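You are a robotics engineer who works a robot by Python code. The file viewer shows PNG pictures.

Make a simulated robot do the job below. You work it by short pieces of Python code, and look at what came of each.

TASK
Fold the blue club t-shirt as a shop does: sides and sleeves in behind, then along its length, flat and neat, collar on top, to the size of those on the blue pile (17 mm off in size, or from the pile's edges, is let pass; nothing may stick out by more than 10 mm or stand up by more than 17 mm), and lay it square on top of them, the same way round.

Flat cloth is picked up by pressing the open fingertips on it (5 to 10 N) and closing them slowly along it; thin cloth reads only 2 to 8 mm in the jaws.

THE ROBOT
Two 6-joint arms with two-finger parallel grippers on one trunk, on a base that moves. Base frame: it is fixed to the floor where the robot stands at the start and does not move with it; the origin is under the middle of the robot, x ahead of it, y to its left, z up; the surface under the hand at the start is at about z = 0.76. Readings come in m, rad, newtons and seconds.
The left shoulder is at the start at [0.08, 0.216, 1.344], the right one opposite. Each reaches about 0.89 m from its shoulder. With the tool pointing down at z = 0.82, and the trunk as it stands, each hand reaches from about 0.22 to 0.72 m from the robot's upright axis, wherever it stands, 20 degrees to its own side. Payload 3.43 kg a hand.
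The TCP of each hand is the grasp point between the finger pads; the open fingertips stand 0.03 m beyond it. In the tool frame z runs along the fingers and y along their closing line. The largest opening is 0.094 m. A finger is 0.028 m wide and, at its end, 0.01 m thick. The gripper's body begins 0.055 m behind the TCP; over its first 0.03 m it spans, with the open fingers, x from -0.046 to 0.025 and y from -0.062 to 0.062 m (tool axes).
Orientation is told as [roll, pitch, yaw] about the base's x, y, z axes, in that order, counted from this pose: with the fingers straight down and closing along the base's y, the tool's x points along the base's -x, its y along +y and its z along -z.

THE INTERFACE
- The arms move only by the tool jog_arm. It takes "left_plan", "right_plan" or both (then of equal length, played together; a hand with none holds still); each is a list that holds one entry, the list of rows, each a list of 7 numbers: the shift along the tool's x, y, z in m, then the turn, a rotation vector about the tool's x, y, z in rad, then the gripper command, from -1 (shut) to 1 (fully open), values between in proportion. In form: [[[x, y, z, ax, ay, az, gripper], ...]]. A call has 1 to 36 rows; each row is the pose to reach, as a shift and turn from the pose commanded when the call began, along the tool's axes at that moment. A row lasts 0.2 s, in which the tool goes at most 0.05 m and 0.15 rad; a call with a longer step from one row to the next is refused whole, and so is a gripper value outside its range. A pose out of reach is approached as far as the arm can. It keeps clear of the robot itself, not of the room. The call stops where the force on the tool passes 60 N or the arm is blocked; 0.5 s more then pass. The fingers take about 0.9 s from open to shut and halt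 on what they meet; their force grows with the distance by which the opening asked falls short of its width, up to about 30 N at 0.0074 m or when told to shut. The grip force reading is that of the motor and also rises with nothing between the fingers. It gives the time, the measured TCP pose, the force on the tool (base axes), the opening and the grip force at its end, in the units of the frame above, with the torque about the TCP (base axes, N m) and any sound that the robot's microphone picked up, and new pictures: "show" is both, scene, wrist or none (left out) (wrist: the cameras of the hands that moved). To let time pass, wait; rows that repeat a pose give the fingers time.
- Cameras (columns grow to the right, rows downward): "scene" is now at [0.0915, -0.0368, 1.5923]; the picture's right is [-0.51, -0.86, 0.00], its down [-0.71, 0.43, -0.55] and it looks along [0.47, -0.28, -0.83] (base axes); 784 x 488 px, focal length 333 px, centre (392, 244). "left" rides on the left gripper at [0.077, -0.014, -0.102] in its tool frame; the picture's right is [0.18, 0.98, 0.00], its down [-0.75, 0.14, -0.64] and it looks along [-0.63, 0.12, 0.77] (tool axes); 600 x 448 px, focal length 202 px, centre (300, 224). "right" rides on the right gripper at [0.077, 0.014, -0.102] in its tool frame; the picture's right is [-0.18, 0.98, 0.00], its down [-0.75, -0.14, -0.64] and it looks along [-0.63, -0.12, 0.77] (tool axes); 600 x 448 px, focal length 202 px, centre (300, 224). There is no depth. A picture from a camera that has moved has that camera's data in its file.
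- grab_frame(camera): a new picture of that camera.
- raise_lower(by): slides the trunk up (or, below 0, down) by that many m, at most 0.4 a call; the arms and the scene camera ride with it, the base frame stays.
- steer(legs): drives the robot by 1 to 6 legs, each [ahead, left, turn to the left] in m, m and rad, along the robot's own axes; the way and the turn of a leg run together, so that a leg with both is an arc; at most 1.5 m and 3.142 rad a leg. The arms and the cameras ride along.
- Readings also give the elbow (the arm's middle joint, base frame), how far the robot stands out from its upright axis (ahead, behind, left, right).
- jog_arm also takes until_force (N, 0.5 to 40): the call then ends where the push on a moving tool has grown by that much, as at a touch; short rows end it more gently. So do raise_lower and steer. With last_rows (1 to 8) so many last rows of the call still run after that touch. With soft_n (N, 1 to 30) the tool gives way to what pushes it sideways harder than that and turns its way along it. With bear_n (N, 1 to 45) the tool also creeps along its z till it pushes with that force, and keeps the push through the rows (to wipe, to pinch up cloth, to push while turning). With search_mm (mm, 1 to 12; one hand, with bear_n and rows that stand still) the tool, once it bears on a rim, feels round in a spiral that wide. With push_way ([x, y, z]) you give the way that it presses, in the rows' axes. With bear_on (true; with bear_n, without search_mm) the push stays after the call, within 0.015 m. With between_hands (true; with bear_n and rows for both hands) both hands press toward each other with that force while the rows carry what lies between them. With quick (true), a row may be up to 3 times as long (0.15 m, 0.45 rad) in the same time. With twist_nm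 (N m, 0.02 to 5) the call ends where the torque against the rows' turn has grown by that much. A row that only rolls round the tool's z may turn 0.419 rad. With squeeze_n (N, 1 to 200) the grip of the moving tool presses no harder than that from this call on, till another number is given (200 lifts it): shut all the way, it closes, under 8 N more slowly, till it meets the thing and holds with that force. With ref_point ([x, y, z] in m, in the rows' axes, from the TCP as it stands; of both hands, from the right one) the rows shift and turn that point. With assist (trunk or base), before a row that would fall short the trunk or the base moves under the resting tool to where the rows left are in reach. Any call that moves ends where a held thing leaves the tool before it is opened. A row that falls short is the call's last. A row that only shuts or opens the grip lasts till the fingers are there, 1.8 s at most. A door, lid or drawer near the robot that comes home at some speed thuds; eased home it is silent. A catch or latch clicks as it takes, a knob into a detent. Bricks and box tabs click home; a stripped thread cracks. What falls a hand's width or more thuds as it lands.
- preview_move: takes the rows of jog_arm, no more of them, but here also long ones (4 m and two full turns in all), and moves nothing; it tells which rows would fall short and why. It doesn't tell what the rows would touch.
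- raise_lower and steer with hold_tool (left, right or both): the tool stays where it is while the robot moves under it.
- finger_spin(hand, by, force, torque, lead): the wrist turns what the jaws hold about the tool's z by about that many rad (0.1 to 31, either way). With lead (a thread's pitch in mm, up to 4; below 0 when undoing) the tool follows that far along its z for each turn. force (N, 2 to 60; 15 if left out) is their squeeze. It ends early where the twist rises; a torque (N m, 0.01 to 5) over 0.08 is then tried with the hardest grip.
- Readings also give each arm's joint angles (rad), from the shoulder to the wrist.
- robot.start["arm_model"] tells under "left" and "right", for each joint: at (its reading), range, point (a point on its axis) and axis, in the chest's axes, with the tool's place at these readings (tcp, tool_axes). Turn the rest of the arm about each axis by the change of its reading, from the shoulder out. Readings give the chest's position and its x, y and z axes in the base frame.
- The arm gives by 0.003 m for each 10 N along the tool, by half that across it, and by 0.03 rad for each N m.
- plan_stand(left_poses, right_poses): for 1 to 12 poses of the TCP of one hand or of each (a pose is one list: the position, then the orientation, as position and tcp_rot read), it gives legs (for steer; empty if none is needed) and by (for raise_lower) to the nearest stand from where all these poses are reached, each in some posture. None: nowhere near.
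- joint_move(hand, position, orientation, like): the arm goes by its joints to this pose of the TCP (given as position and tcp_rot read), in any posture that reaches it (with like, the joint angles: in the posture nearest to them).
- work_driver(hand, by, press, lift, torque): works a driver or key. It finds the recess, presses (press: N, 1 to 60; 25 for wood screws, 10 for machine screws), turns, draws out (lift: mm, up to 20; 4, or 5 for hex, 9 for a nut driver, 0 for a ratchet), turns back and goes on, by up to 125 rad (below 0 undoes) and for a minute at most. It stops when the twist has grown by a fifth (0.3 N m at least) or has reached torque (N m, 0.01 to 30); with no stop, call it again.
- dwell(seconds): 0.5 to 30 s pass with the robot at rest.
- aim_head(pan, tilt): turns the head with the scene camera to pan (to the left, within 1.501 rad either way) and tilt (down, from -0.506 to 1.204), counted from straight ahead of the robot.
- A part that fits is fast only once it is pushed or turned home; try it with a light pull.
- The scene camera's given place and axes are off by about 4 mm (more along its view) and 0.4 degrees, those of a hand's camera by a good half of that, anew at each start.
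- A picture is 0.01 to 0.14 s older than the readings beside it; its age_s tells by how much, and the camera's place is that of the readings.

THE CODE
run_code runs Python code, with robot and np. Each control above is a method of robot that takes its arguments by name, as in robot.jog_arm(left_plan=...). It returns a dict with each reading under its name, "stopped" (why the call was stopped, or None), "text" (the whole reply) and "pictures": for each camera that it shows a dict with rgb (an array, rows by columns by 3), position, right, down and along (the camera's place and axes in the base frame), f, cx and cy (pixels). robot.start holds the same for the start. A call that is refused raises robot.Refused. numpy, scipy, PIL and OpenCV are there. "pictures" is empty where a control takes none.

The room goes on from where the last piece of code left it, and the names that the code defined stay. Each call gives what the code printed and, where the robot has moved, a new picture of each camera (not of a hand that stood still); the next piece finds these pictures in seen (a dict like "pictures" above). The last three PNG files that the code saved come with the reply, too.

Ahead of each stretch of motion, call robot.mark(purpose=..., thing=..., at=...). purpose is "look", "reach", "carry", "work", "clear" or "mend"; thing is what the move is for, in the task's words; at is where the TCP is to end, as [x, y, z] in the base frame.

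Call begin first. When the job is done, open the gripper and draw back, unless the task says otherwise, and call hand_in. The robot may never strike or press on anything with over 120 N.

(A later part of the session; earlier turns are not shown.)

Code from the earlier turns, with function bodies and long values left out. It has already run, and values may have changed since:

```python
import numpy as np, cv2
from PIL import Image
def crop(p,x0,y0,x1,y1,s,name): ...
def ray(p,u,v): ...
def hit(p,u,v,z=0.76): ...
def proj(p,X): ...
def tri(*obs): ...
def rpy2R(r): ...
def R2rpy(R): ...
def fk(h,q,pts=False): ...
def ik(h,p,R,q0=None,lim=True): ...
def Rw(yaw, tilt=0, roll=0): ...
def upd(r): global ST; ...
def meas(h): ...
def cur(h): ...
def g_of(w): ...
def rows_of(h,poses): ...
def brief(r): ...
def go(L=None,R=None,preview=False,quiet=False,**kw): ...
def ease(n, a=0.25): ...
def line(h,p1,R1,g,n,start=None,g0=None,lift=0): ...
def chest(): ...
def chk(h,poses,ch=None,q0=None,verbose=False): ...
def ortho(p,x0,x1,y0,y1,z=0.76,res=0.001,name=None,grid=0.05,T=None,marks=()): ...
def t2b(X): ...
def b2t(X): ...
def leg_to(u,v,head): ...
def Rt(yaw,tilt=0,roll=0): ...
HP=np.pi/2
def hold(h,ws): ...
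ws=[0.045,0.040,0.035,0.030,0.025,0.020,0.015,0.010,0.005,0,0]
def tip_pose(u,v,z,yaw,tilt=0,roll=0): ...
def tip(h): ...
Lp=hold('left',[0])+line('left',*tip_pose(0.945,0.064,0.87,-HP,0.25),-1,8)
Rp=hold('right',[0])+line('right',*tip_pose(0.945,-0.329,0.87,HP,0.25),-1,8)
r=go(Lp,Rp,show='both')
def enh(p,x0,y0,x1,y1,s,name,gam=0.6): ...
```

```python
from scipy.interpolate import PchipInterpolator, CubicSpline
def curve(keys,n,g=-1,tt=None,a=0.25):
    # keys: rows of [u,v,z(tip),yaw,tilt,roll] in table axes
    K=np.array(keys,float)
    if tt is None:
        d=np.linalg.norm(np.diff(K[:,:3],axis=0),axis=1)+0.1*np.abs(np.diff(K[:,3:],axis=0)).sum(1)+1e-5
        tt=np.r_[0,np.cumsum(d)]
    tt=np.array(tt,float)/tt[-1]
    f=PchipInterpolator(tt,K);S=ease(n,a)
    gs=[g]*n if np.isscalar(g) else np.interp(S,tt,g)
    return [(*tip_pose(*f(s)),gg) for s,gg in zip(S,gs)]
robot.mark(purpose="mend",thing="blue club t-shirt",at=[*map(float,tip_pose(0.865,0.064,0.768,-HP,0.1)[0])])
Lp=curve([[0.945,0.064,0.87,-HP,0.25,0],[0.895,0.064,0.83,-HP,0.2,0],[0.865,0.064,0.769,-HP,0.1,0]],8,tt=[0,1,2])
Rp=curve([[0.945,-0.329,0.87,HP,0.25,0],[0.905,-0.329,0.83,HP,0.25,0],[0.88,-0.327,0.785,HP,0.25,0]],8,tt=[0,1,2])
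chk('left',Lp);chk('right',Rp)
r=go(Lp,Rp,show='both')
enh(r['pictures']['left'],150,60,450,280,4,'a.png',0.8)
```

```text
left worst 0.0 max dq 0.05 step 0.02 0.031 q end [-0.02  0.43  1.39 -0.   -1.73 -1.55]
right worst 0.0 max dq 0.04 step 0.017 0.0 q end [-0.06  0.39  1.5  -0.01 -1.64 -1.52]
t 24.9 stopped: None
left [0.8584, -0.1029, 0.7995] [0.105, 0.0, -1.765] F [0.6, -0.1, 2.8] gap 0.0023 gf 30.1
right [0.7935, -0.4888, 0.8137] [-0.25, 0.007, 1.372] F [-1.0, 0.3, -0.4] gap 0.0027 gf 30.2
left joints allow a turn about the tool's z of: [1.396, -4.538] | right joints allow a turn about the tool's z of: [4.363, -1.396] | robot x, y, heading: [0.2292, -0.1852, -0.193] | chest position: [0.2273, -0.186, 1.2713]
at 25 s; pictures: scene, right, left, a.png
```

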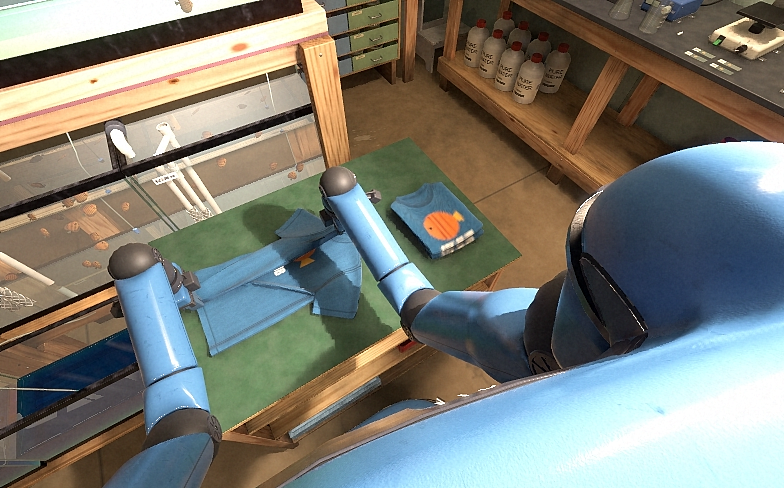

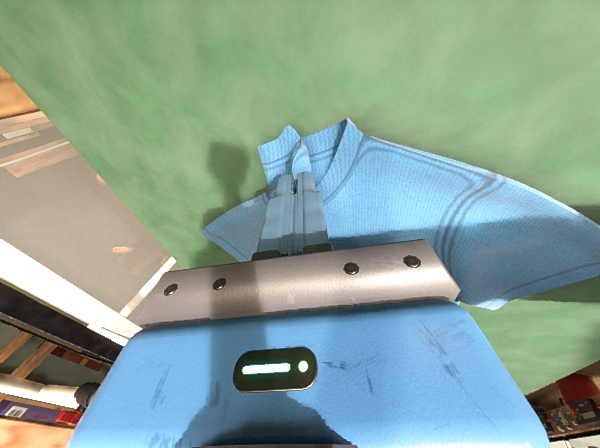

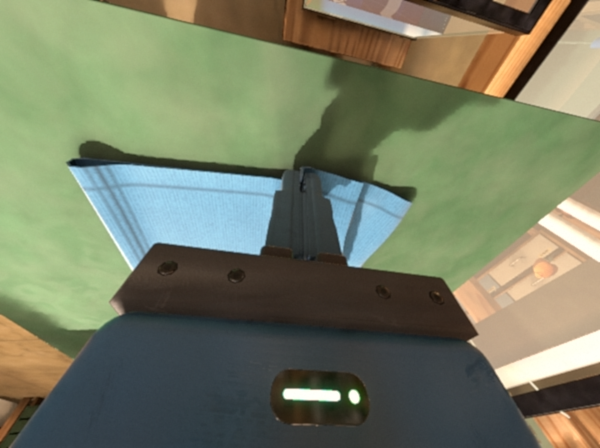

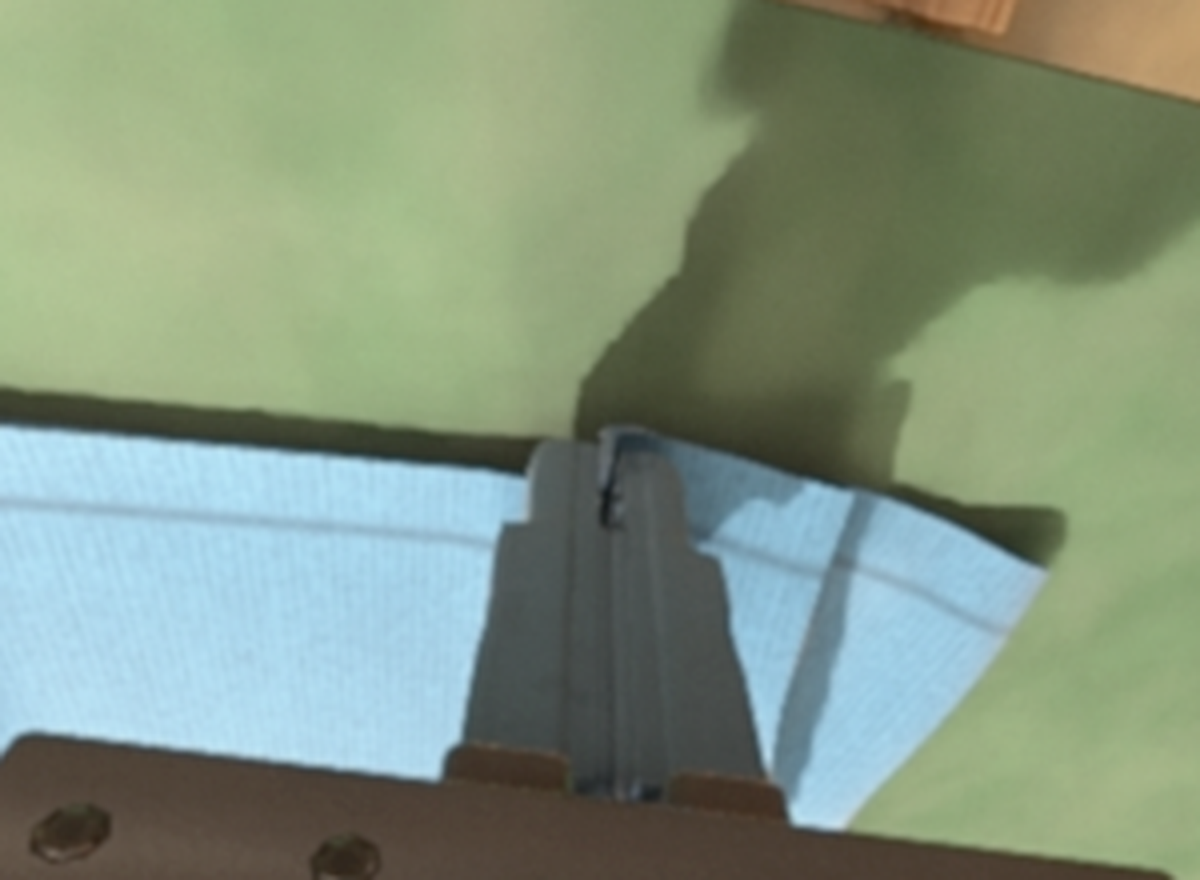

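```python
robot.mark(purpose="mend",thing="blue club t-shirt",at=[*map(float,tip_pose(0.905,0.06,0.805,-HP,0)[0])])
G36=g_of(0.036)
Lp=[(*tip_pose(0.865,0.064,0.772,-HP,0.1),G36)]*2+curve([[0.865,0.064,0.772,-HP,0.1,0],[0.868,0.066,0.80,-HP,0.05,0],[0.905,0.06,0.81,-HP,0,0]],6,g=G36)
r=go(Lp,None,show='both')
L5=r['pictures']['left']
enh(L5,150,60,450,280,4,'a.png',0.8)
ortho(L5,0.70,1.02,-0.1,0.14,z=0.772,res=0.0004,T=t2b,name='b.png',grid=0.02)
```

```text
t 27.0 stopped: None
left [0.8996, -0.1147, 0.8403] [0.002, 0.0, -1.765] F [-0.4, 0.3, -0.4] gap 0.0365 gf 0.0
right [0.7938, -0.4888, 0.8138] [-0.25, 0.007, 1.372] F [-0.9, 0.0, -0.3] gap 0.0027 gf 29.6
left joints allow a turn about the tool's z of: [1.396, -4.538] | robot x, y, heading: [0.2292, -0.1852, -0.193] | chest position: [0.2277, -0.186, 1.2712]
at 27 s; pictures: scene, left, a.png, b.png
```

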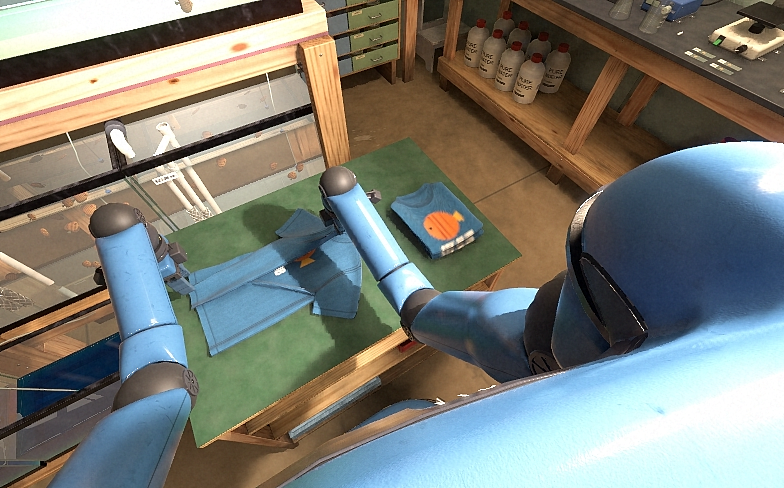

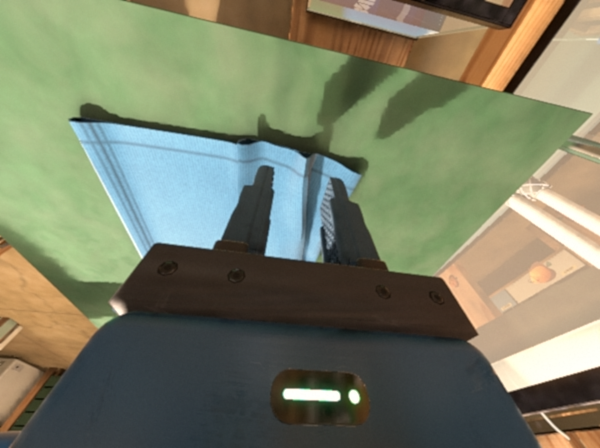

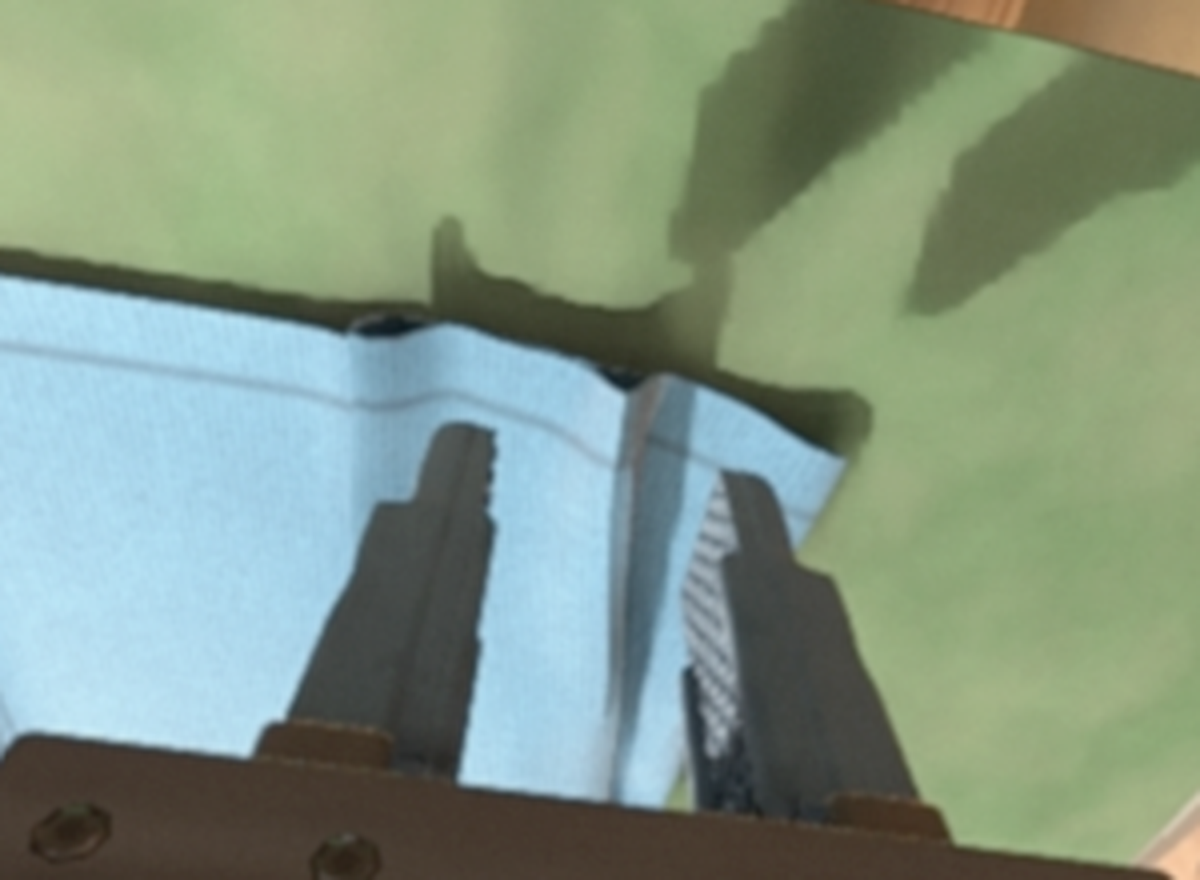

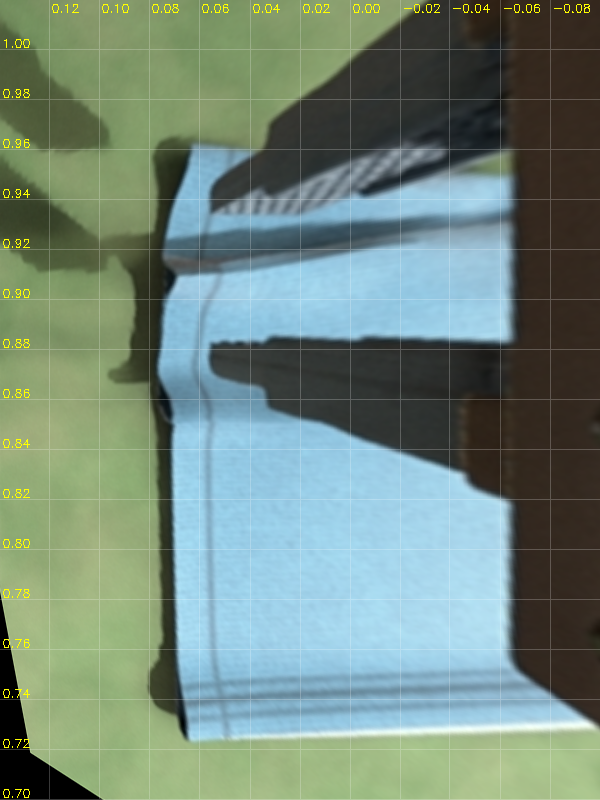

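```python
S5=seen['scene']
enh(S5,170,215,330,345,7,'a.png',0.9)
fr=[robot.grab_frame(camera='left')['pictures']['left'] for _ in range(4)]
La=dict(fr[0]);La['rgb']=np.mean([f['rgb'] for f in fr],0).astype(np.uint8)
a=La['rgb'][135:265,225:375].astype(float)
a=cv2.resize(a,None,fx=8,fy=8,interpolation=cv2.INTER_CUBIC)
b=cv2.GaussianBlur(a,(0,0),14)
Image.fromarray(np.clip(a+1.8*(a-b),0,255).astype(np.uint8)).save('b.png')
```

```text
at 27 s; pictures: a.png, b.png
```

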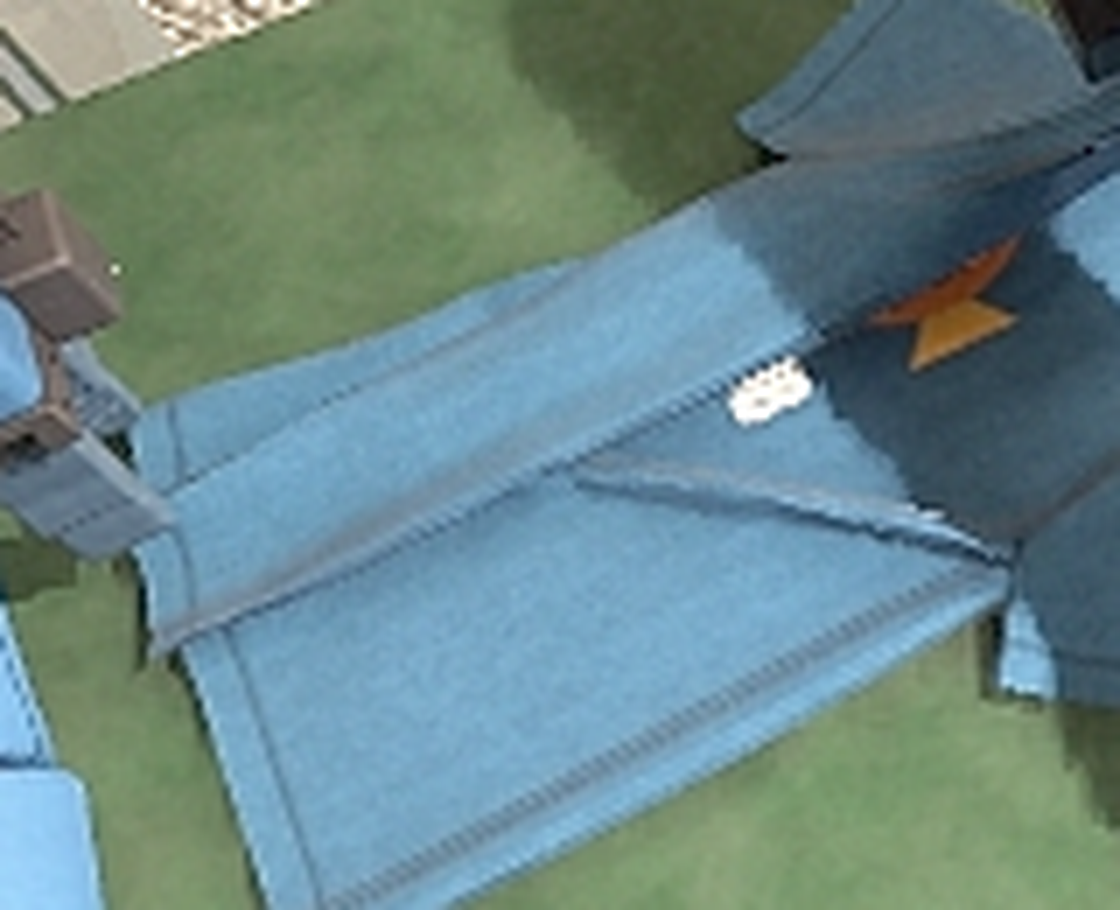

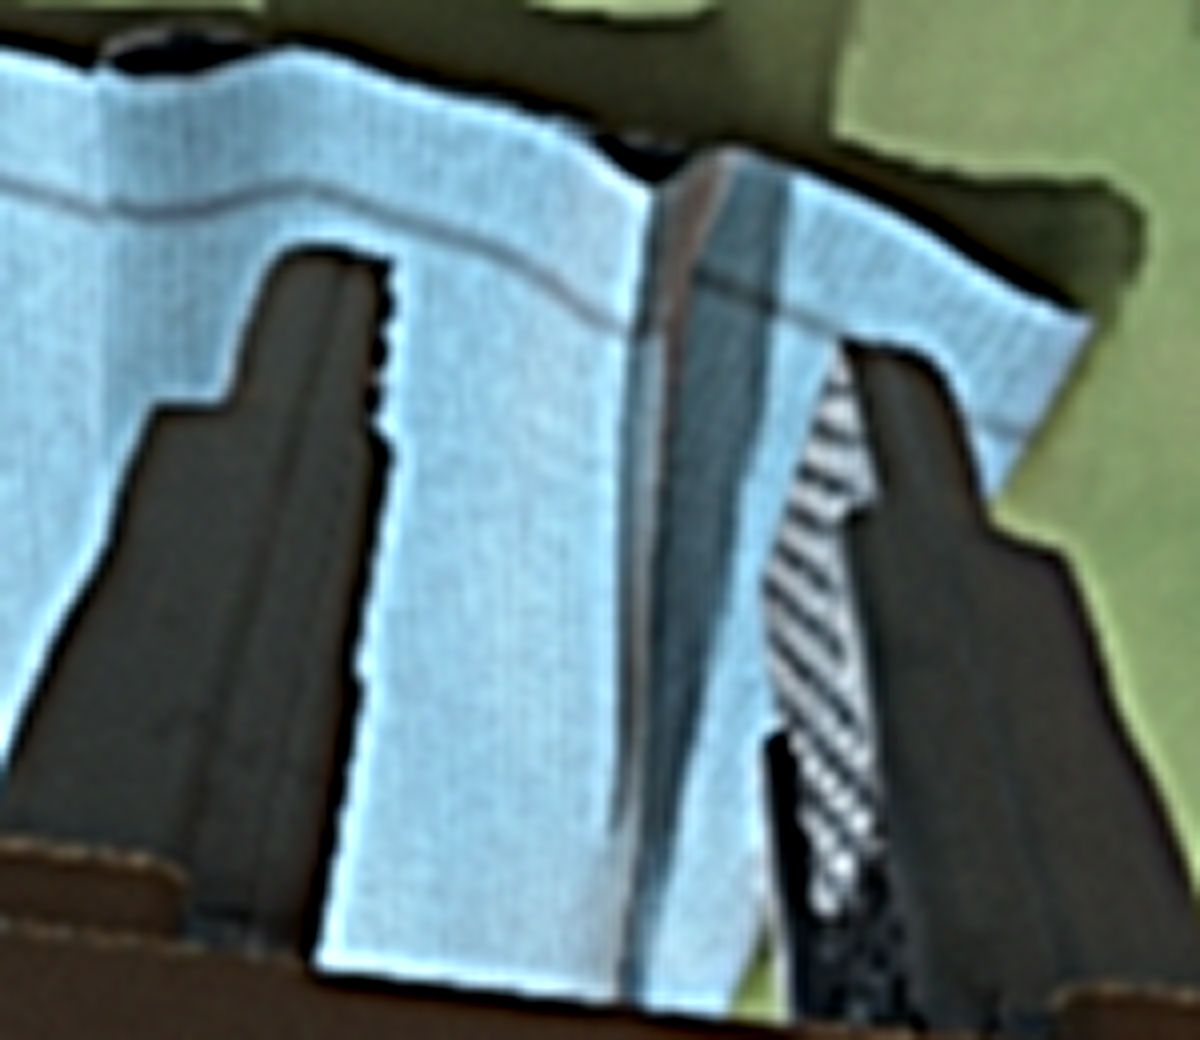

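```python
robot.mark(purpose="mend",thing="blue club t-shirt",at=[*map(float,tip_pose(0.908,0.059,0.766,-HP,0)[0])])
Lp=line('left',*tip_pose(0.908,0.059,0.774,-HP,0),G36,4)
r=go(Lp,None,quiet=True)
r=go(hold('left',[0.036]*4),None,bear_n=6,show='wrist')
enh(r['pictures']['left'],190,100,420,270,5,'a.png',0.8)
r=go(hold('left',[0.027,0.018,0.009,0,0]),None,bear_n=6,show='wrist')
enh(r['pictures']['left'],190,100,420,270,5,'b.png',0.8)
```

```text
t 29.4 stopped: None
left [0.9029, -0.1167, 0.7953] [0.002, 0.0, -1.765] F [0.4, 0.9, 2.1] gap 0.0365 gf 0.1
right [0.7938, -0.4889, 0.8138] [-0.25, 0.007, 1.372] F [-1.0, 0.0, -0.7] gap 0.0027 gf 29.9
left joints allow a turn about the tool's z of: [1.396, -4.538] | robot x, y, heading: [0.2292, -0.1852, -0.193] | chest position: [0.2276, -0.1861, 1.2713]
t 31.3 stopped: None
left [0.9019, -0.1161, 0.7944] [-0.003, -0.003, -1.766] F [-3.8, 0.6, 6.2] gap 0.0038 gf 18.9
right [0.7929, -0.4888, 0.8145] [-0.251, 0.007, 1.372] F [-0.9, -0.1, -0.6] gap 0.0027 gf 29.7
left joints allow a turn about the tool's z of: [1.396, -4.538] | robot x, y, heading: [0.2291, -0.1852, -0.193] | chest position: [0.2261, -0.186, 1.2713]
at 31 s; pictures: scene, left, a.png, b.png
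```

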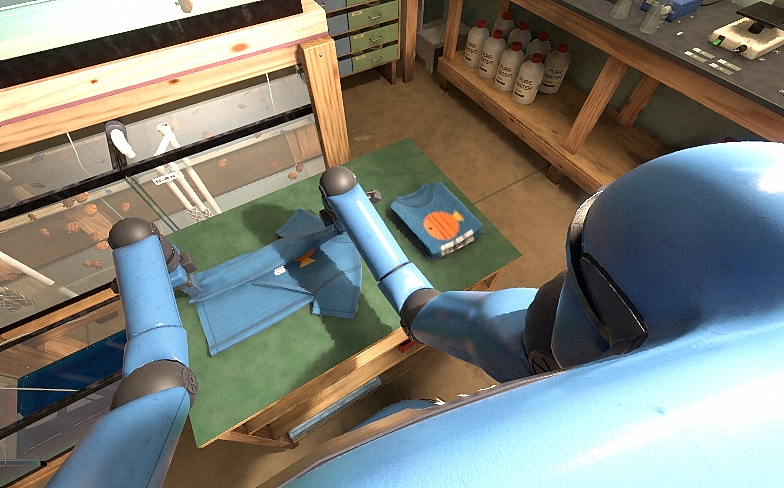

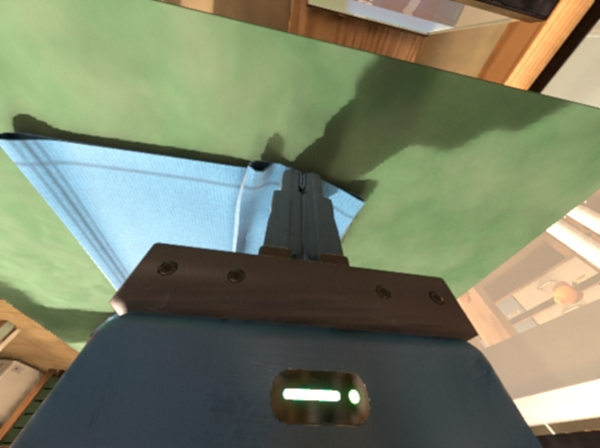

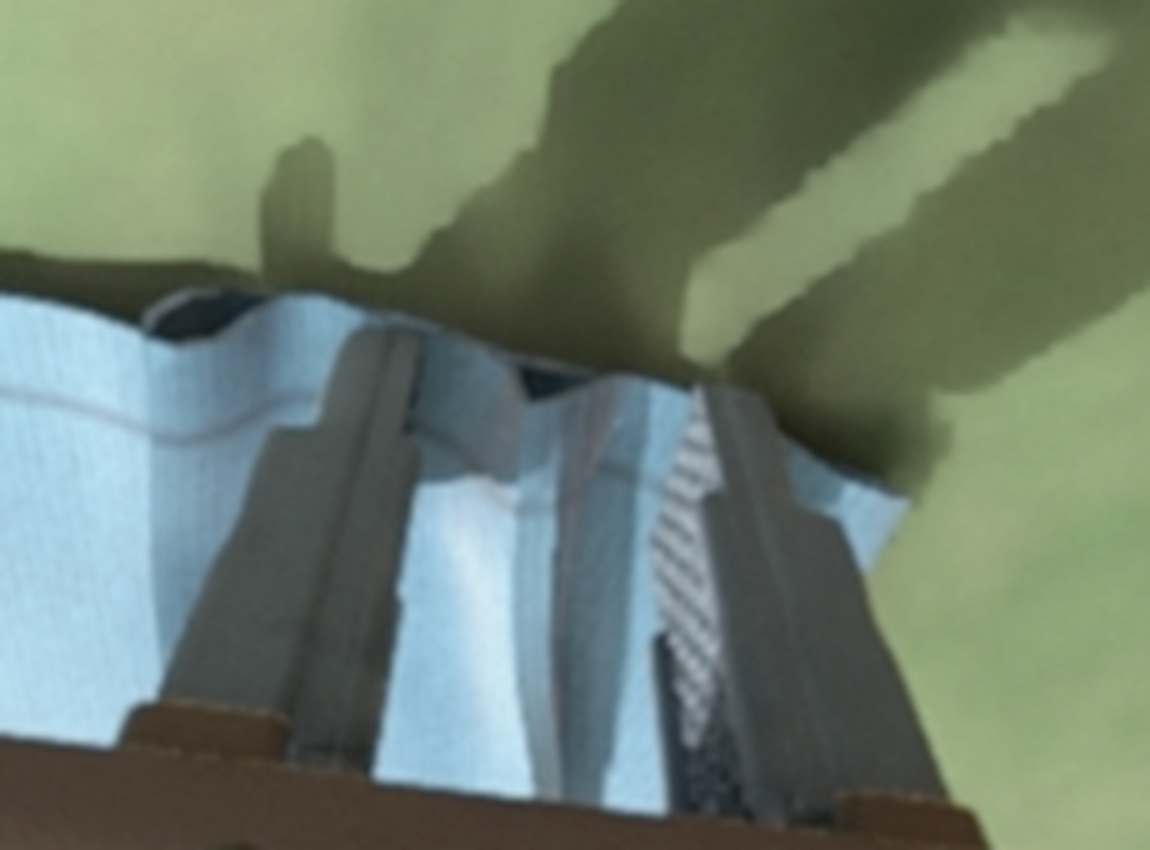

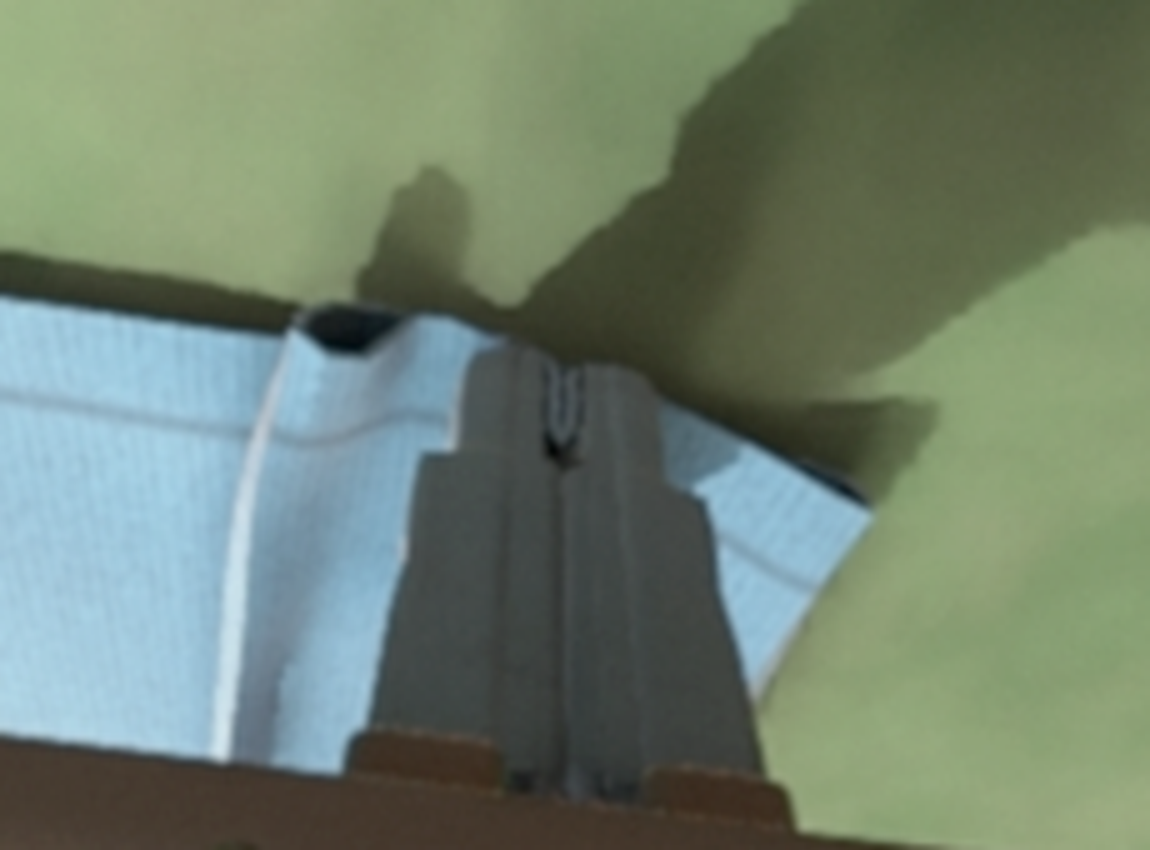

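```python
print(tip('left'),tip('right'))
robot.mark(purpose="work",thing="blue club t-shirt",at=[*map(float,tip_pose(1.03,-0.33,1.135,HP,0.75)[0])])
tl=tip('left');tr=tip('right')
tt=[0,0.12,0.27,0.40]
Lp=hold('left',[0])+curve([[*tl,-HP,0,0],[0.915,0.061,0.88,-HP,0.28,0],[0.965,0.063,1.02,-HP,0.6,0],[1.03,0.063,1.135,-HP,0.75,0]],20,tt=tt)
Rp=hold('right',[0])+curve([[*tr,HP,0.25,0],[0.91,-0.328,0.885,HP,0.33,0],[0.965,-0.33,1.02,HP,0.6,0],[1.03,-0.331,1.135,HP,0.75,0]],20,tt=tt)
chk('left',Lp);chk('right',Rp)
r=go(Lp,Rp,show='both')
enh(r['pictures']['scene'],90,80,420,380,4,'a.png',0.9)
```

```text
[0.90733289 0.05895388 0.76440027] [ 0.87938212 -0.32788974  0.78544078]
left worst 0.0 max dq 0.1 step 0.024 0.057 q end [-0.02  0.91  1.57 -0.02 -1.73 -1.55]
right worst 0.0 max dq 0.05 step 0.024 0.051 q end [-0.05  0.91  1.57 -0.03 -1.73 -1.54]
t 36.5 stopped: None
left [1.0037, -0.1308, 1.1544] [0.75, -0.004, -1.766] F [0.1, -0.9, 0.6] gap 0.0038 gf 18.2
right [0.9272, -0.5179, 1.1569] [-0.752, 0.005, 1.377] F [0.5, 4.7, -0.2] gap 0.0027 gf 30.1
left joints allow a turn about the tool's z of: [1.396, -4.538] | right joints allow a turn about the tool's z of: [4.538, -1.396] | robot x, y, heading: [0.2292, -0.1852, -0.193] | chest position: [0.2279, -0.1861, 1.2712]
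at 37 s; pictures: scene, right, left, a.png
```

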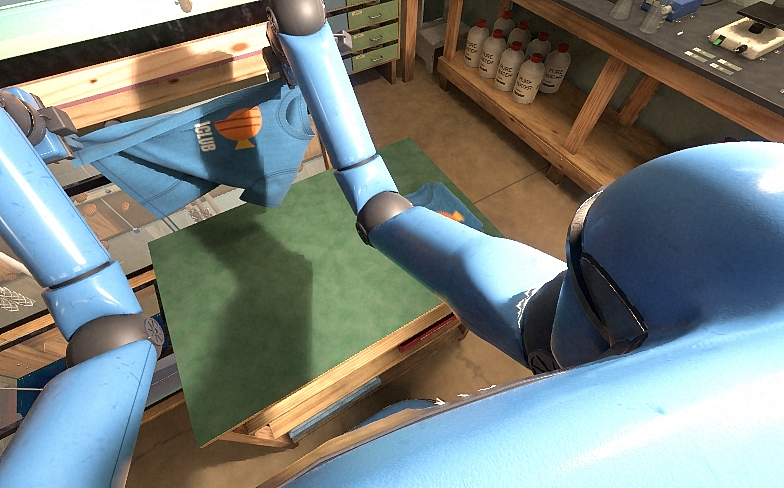

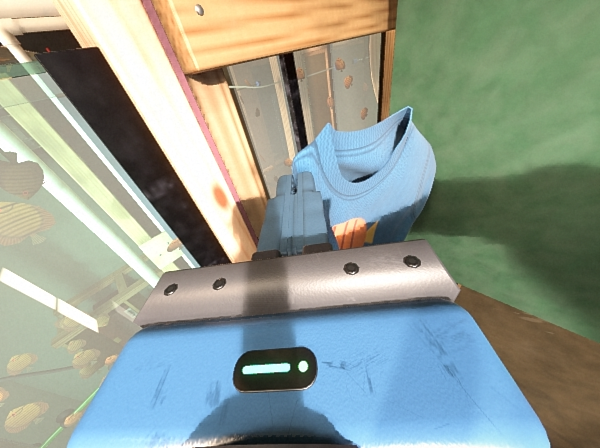

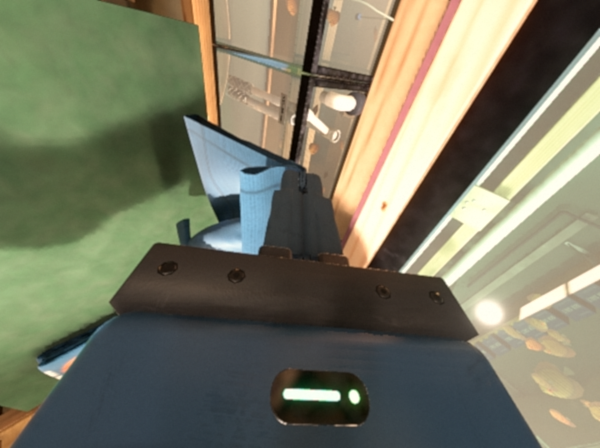

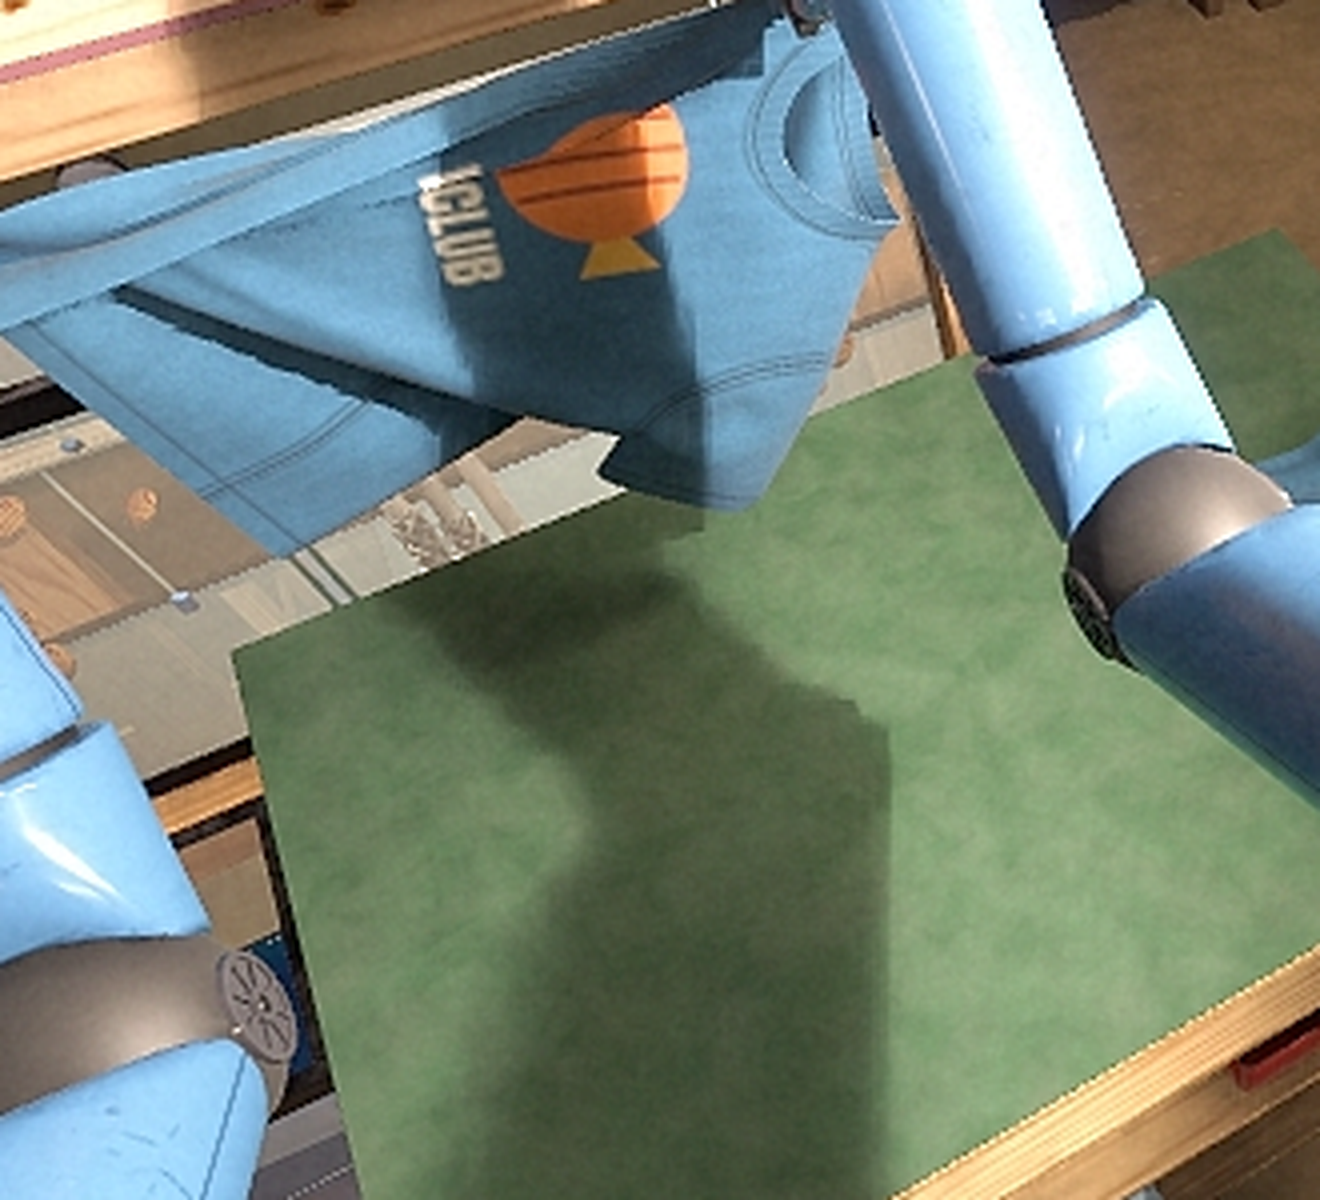

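```python
S6=seen['scene']
print(tip('left'),tip('right'))
def vplane(u0): 
    return lambda Pw: t2b(np.stack([np.full_like(Pw[...,0],u0),Pw[...,1],Pw[...,0]],-1))
ortho(S6,0.72,1.2,-0.45,0.15,res=0.0006,T=vplane(1.025),name='a.png')
enh(seen['left'],20,90,360,400,3,'b.png',0.6)
```

```text
[1.03060143 0.0640094  1.13244951] [ 1.02981315 -0.33056942  1.13499055]
at 37 s; pictures: a.png, b.png
```

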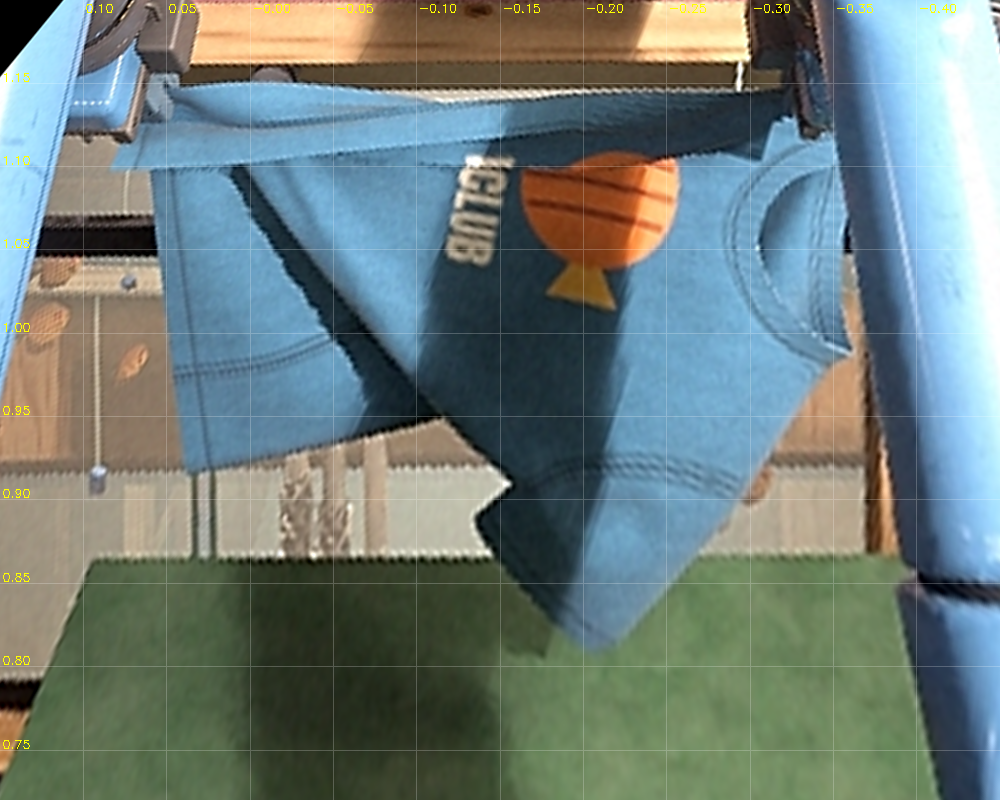

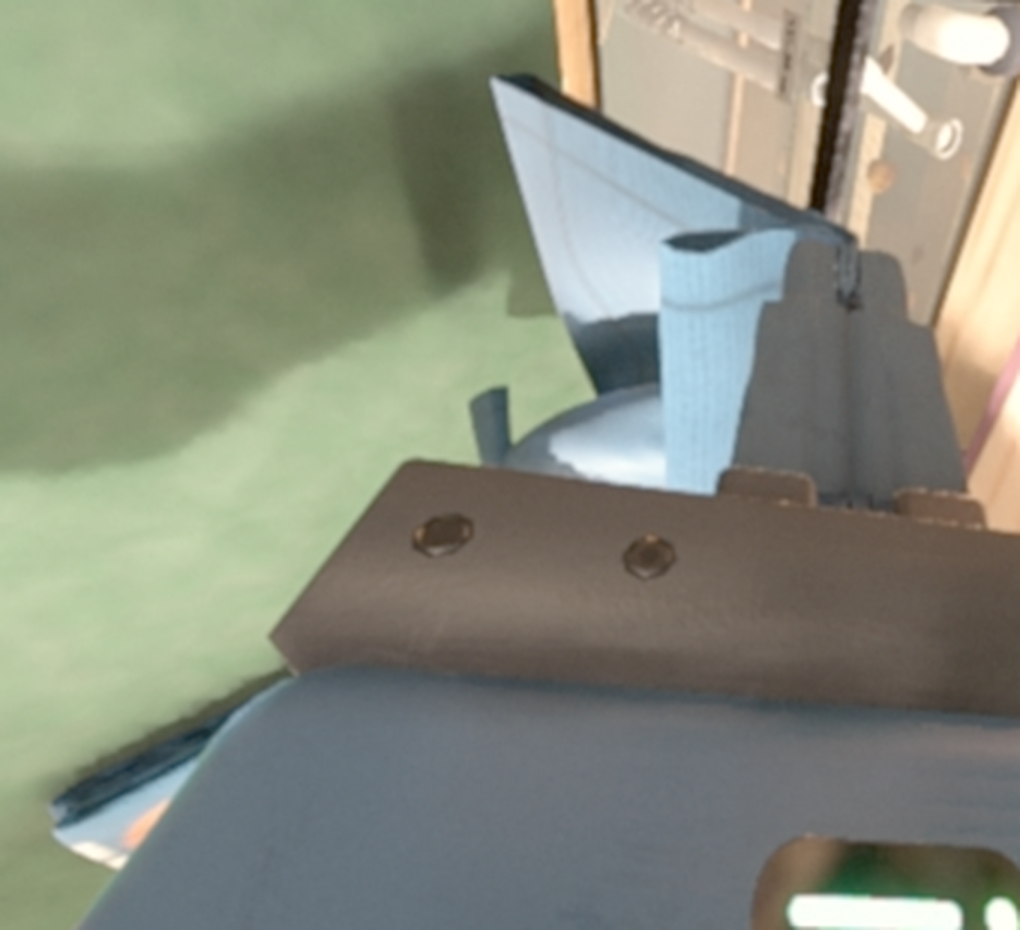

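```python
PHI=np.radians(-8)
es=np.array([np.sin(PHI),-np.cos(PHI),0]);et=np.array([-np.cos(PHI),-np.sin(PHI),0]);ez=np.array([0,0,1.])
Rend=np.array([0.635,-0.315,0])
Rs=Rend-0.38*et+ez*1.10; Ls=Rs-0.380*es-ez*0.095
print(Rs,Ls,np.linalg.norm(Rs-Ls))
robot.mark(purpose="work",thing="blue club t-shirt",at=[*map(float,tip_pose(*Rs,HP+PHI,0.75)[0])])
Lp=curve([[*tip('left'),-HP,0.75,0],[*Ls,-HP+PHI,0.75,0]],9)
Rp=curve([[*tip('right'),HP,0.75,0],[*Rs,HP+PHI,0.75,0]],9)
chk('left',Lp);chk('right',Rp);print([round(float(np.linalg.norm(a[0]-b[0])),3) for a,b in zip(Lp,Rp)])
r=go(Lp,Rp,show='both')
S7=r['pictures']['scene']
def vplane2(O,e):
    return lambda Pw: t2b(np.array([O[0],O[1],0])-Pw[...,1:2]*e+Pw[...,0:1]*ez)
ortho(S7,0.72,1.16,-0.1,0.5,res=0.0006,T=vplane2(Rs,es),name='a.png')
```

```text
[ 1.01130187 -0.36788578  1.1       ] [1.06418764 0.00841609 1.005     ] 0.39169503443367776
left worst 0.0 max dq 0.05 step 0.019 0.019 q end [-0.12  0.78  1.36 -0.08 -1.39 -1.61]
right worst 0.0 max dq 0.01 step 0.007 0.019 q end [ 0.03  0.8   1.67  0.02 -1.72 -1.45]
[0.394, 0.392, 0.391, 0.39, 0.389, 0.389, 0.39, 0.391, 0.392]
t 38.8 stopped: None
left [1.0263, -0.1913, 1.0245] [0.745, 0.092, -1.862] F [-0.6, -0.3, 1.4] gap 0.0038 gf 18.7
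right [0.9021, -0.5507, 1.1216] [-0.747, -0.087, 1.272] F [0.5, 2.3, -1.9] gap 0.0027 gf 30.0
left joints allow a turn about the tool's z of: [1.396, -4.538] | right joints allow a turn about the tool's z of: [4.363, -1.571] | robot x, y, heading: [0.2292, -0.1852, -0.193] | chest position: [0.2279, -0.1861, 1.2712]
at 39 s; pictures: scene, right, left, a.png
```

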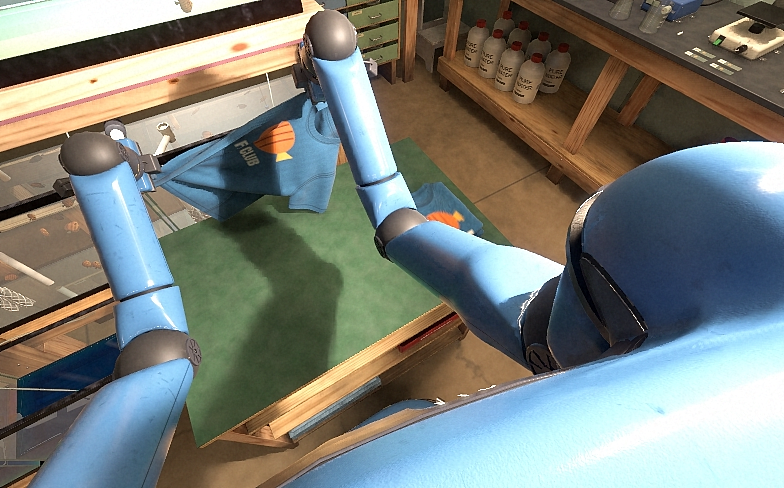

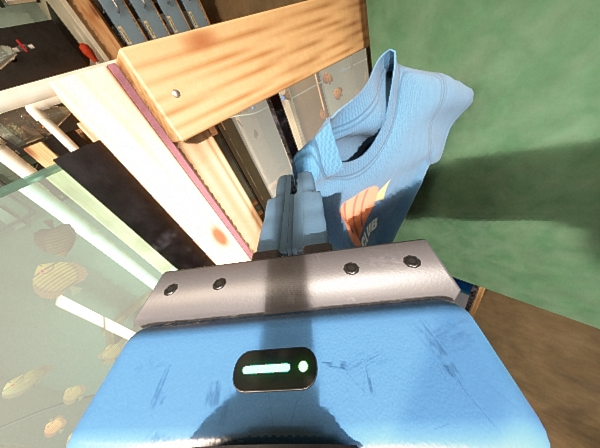

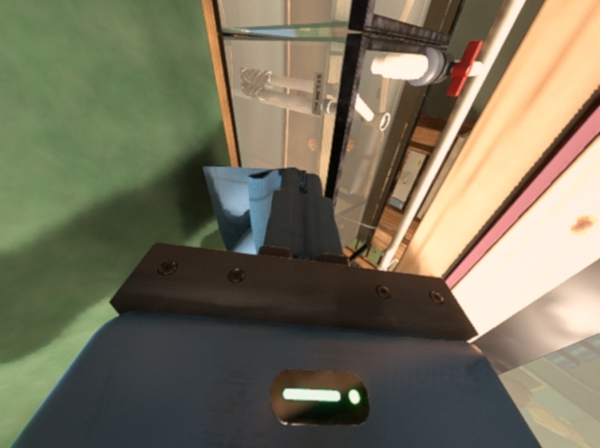

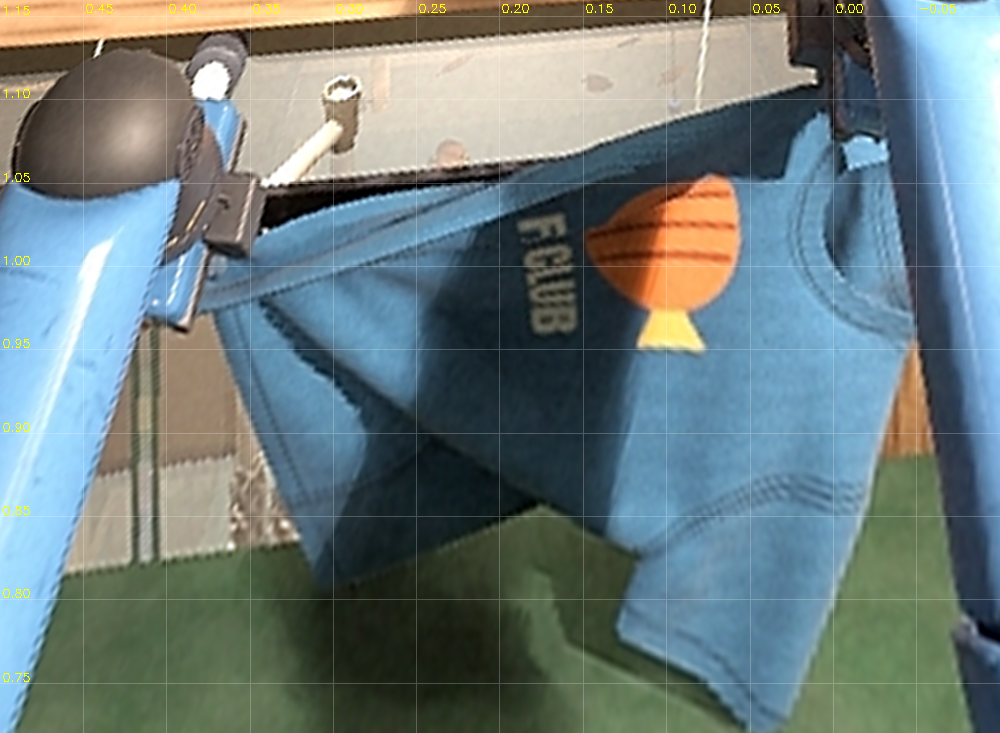

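```python
print('sleeve tip',b2t(tri((S7,325,213),(r['pictures']['right'],473,97))[0]),tri((S7,325,213),(r['pictures']['right'],473,97))[1])
lam=np.array([0,0.06,0.14,0.22,0.29,0.34,0.38])
zR=np.array([1.10,1.068,1.00,0.93,0.865,0.82,0.79])
zL=np.array([1.005,0.975,0.905,0.835,0.787,0.783,0.783])
lamL=np.array([0,0.06,0.14,0.22,0.285,0.298,0.30])
KR=[];KL=[]
for l,a,b,ll in zip(lam,zR,zL,lamL):
    pr=Rs+l*et;pr[2]=a
    d=np.sqrt(0.390**2-(a-b)**2-(l-ll)**2)
    pl=Rs+ll*et-d*es;pl[2]=b
    KR.append([*pr,HP+PHI,0.75,0]);KL.append([*pl,-HP+PHI,0.75,0])
print(np.round(KL[-1],3),np.round(KR[-1],3))
tt=np.r_[0,np.cumsum(np.linalg.norm(np.diff(np.array(KR)[:,:3],axis=0),axis=1))]
Lp=curve(KL,22,tt=tt,a=0.2);Rp=curve(KR,22,tt=tt,a=0.2)
chk('left',Lp);chk('right',Rp);print([round(float(np.linalg.norm(a[0]-b[0])),3) for a,b in zip(Lp,Rp)])
robot.mark(purpose="work",thing="blue club t-shirt",at=[*map(float,Rp[-1][0])])
r=go(Lp,Rp,show='both')
S8=r['pictures']['scene']
ortho(S8,0.52,1.10,-0.48,0.18,z=0.768,res=0.0006,T=t2b,name='a.png')
```

```text
sleeve tip [ 0.97398476 -0.31995406  0.76846252] [array([-1.3, -0.4]), array([ 2.6, -2.7])]
[ 0.767  0.052  0.783 -1.71   0.75   0.   ] [ 0.635 -0.315  0.79   1.431  0.75   0.   ]
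left worst 0.0 max dq 0.09 step 0.027 0.0 q end [-0.09 -0.23  2.06 -0.07 -1.08 -1.61]
right worst 0.0 max dq 0.08 step 0.026 0.0 q end [-0.28 -0.61  2.33 -0.23 -1.   -1.1 ]
[0.39, 0.39, 0.39, 0.39, 0.39, 0.39, 0.39, 0.39, 0.39, 0.39, 0.39, 0.39, 0.39, 0.391, 0.391, 0.39, 0.39, 0.39, 0.39, 0.39, 0.39, 0.39]
t 43.6 stopped: None
left [0.7428, -0.0931, 0.8026] [0.747, 0.092, -1.862] F [1.2, 0.2, 0.2] gap 0.0038 gf 19.0
right [0.5416, -0.4266, 0.8119] [-0.749, -0.087, 1.272] F [-1.3, 1.4, -1.2] gap 0.0027 gf 30.2
left joints allow a turn about the tool's z of: [1.396, -4.538] | right joints allow a turn about the tool's z of: [4.014, -1.92] | robot x, y, heading: [0.2292, -0.1852, -0.193] | chest position: [0.2276, -0.186, 1.2712]
at 44 s; pictures: scene, right, left, a.png
```

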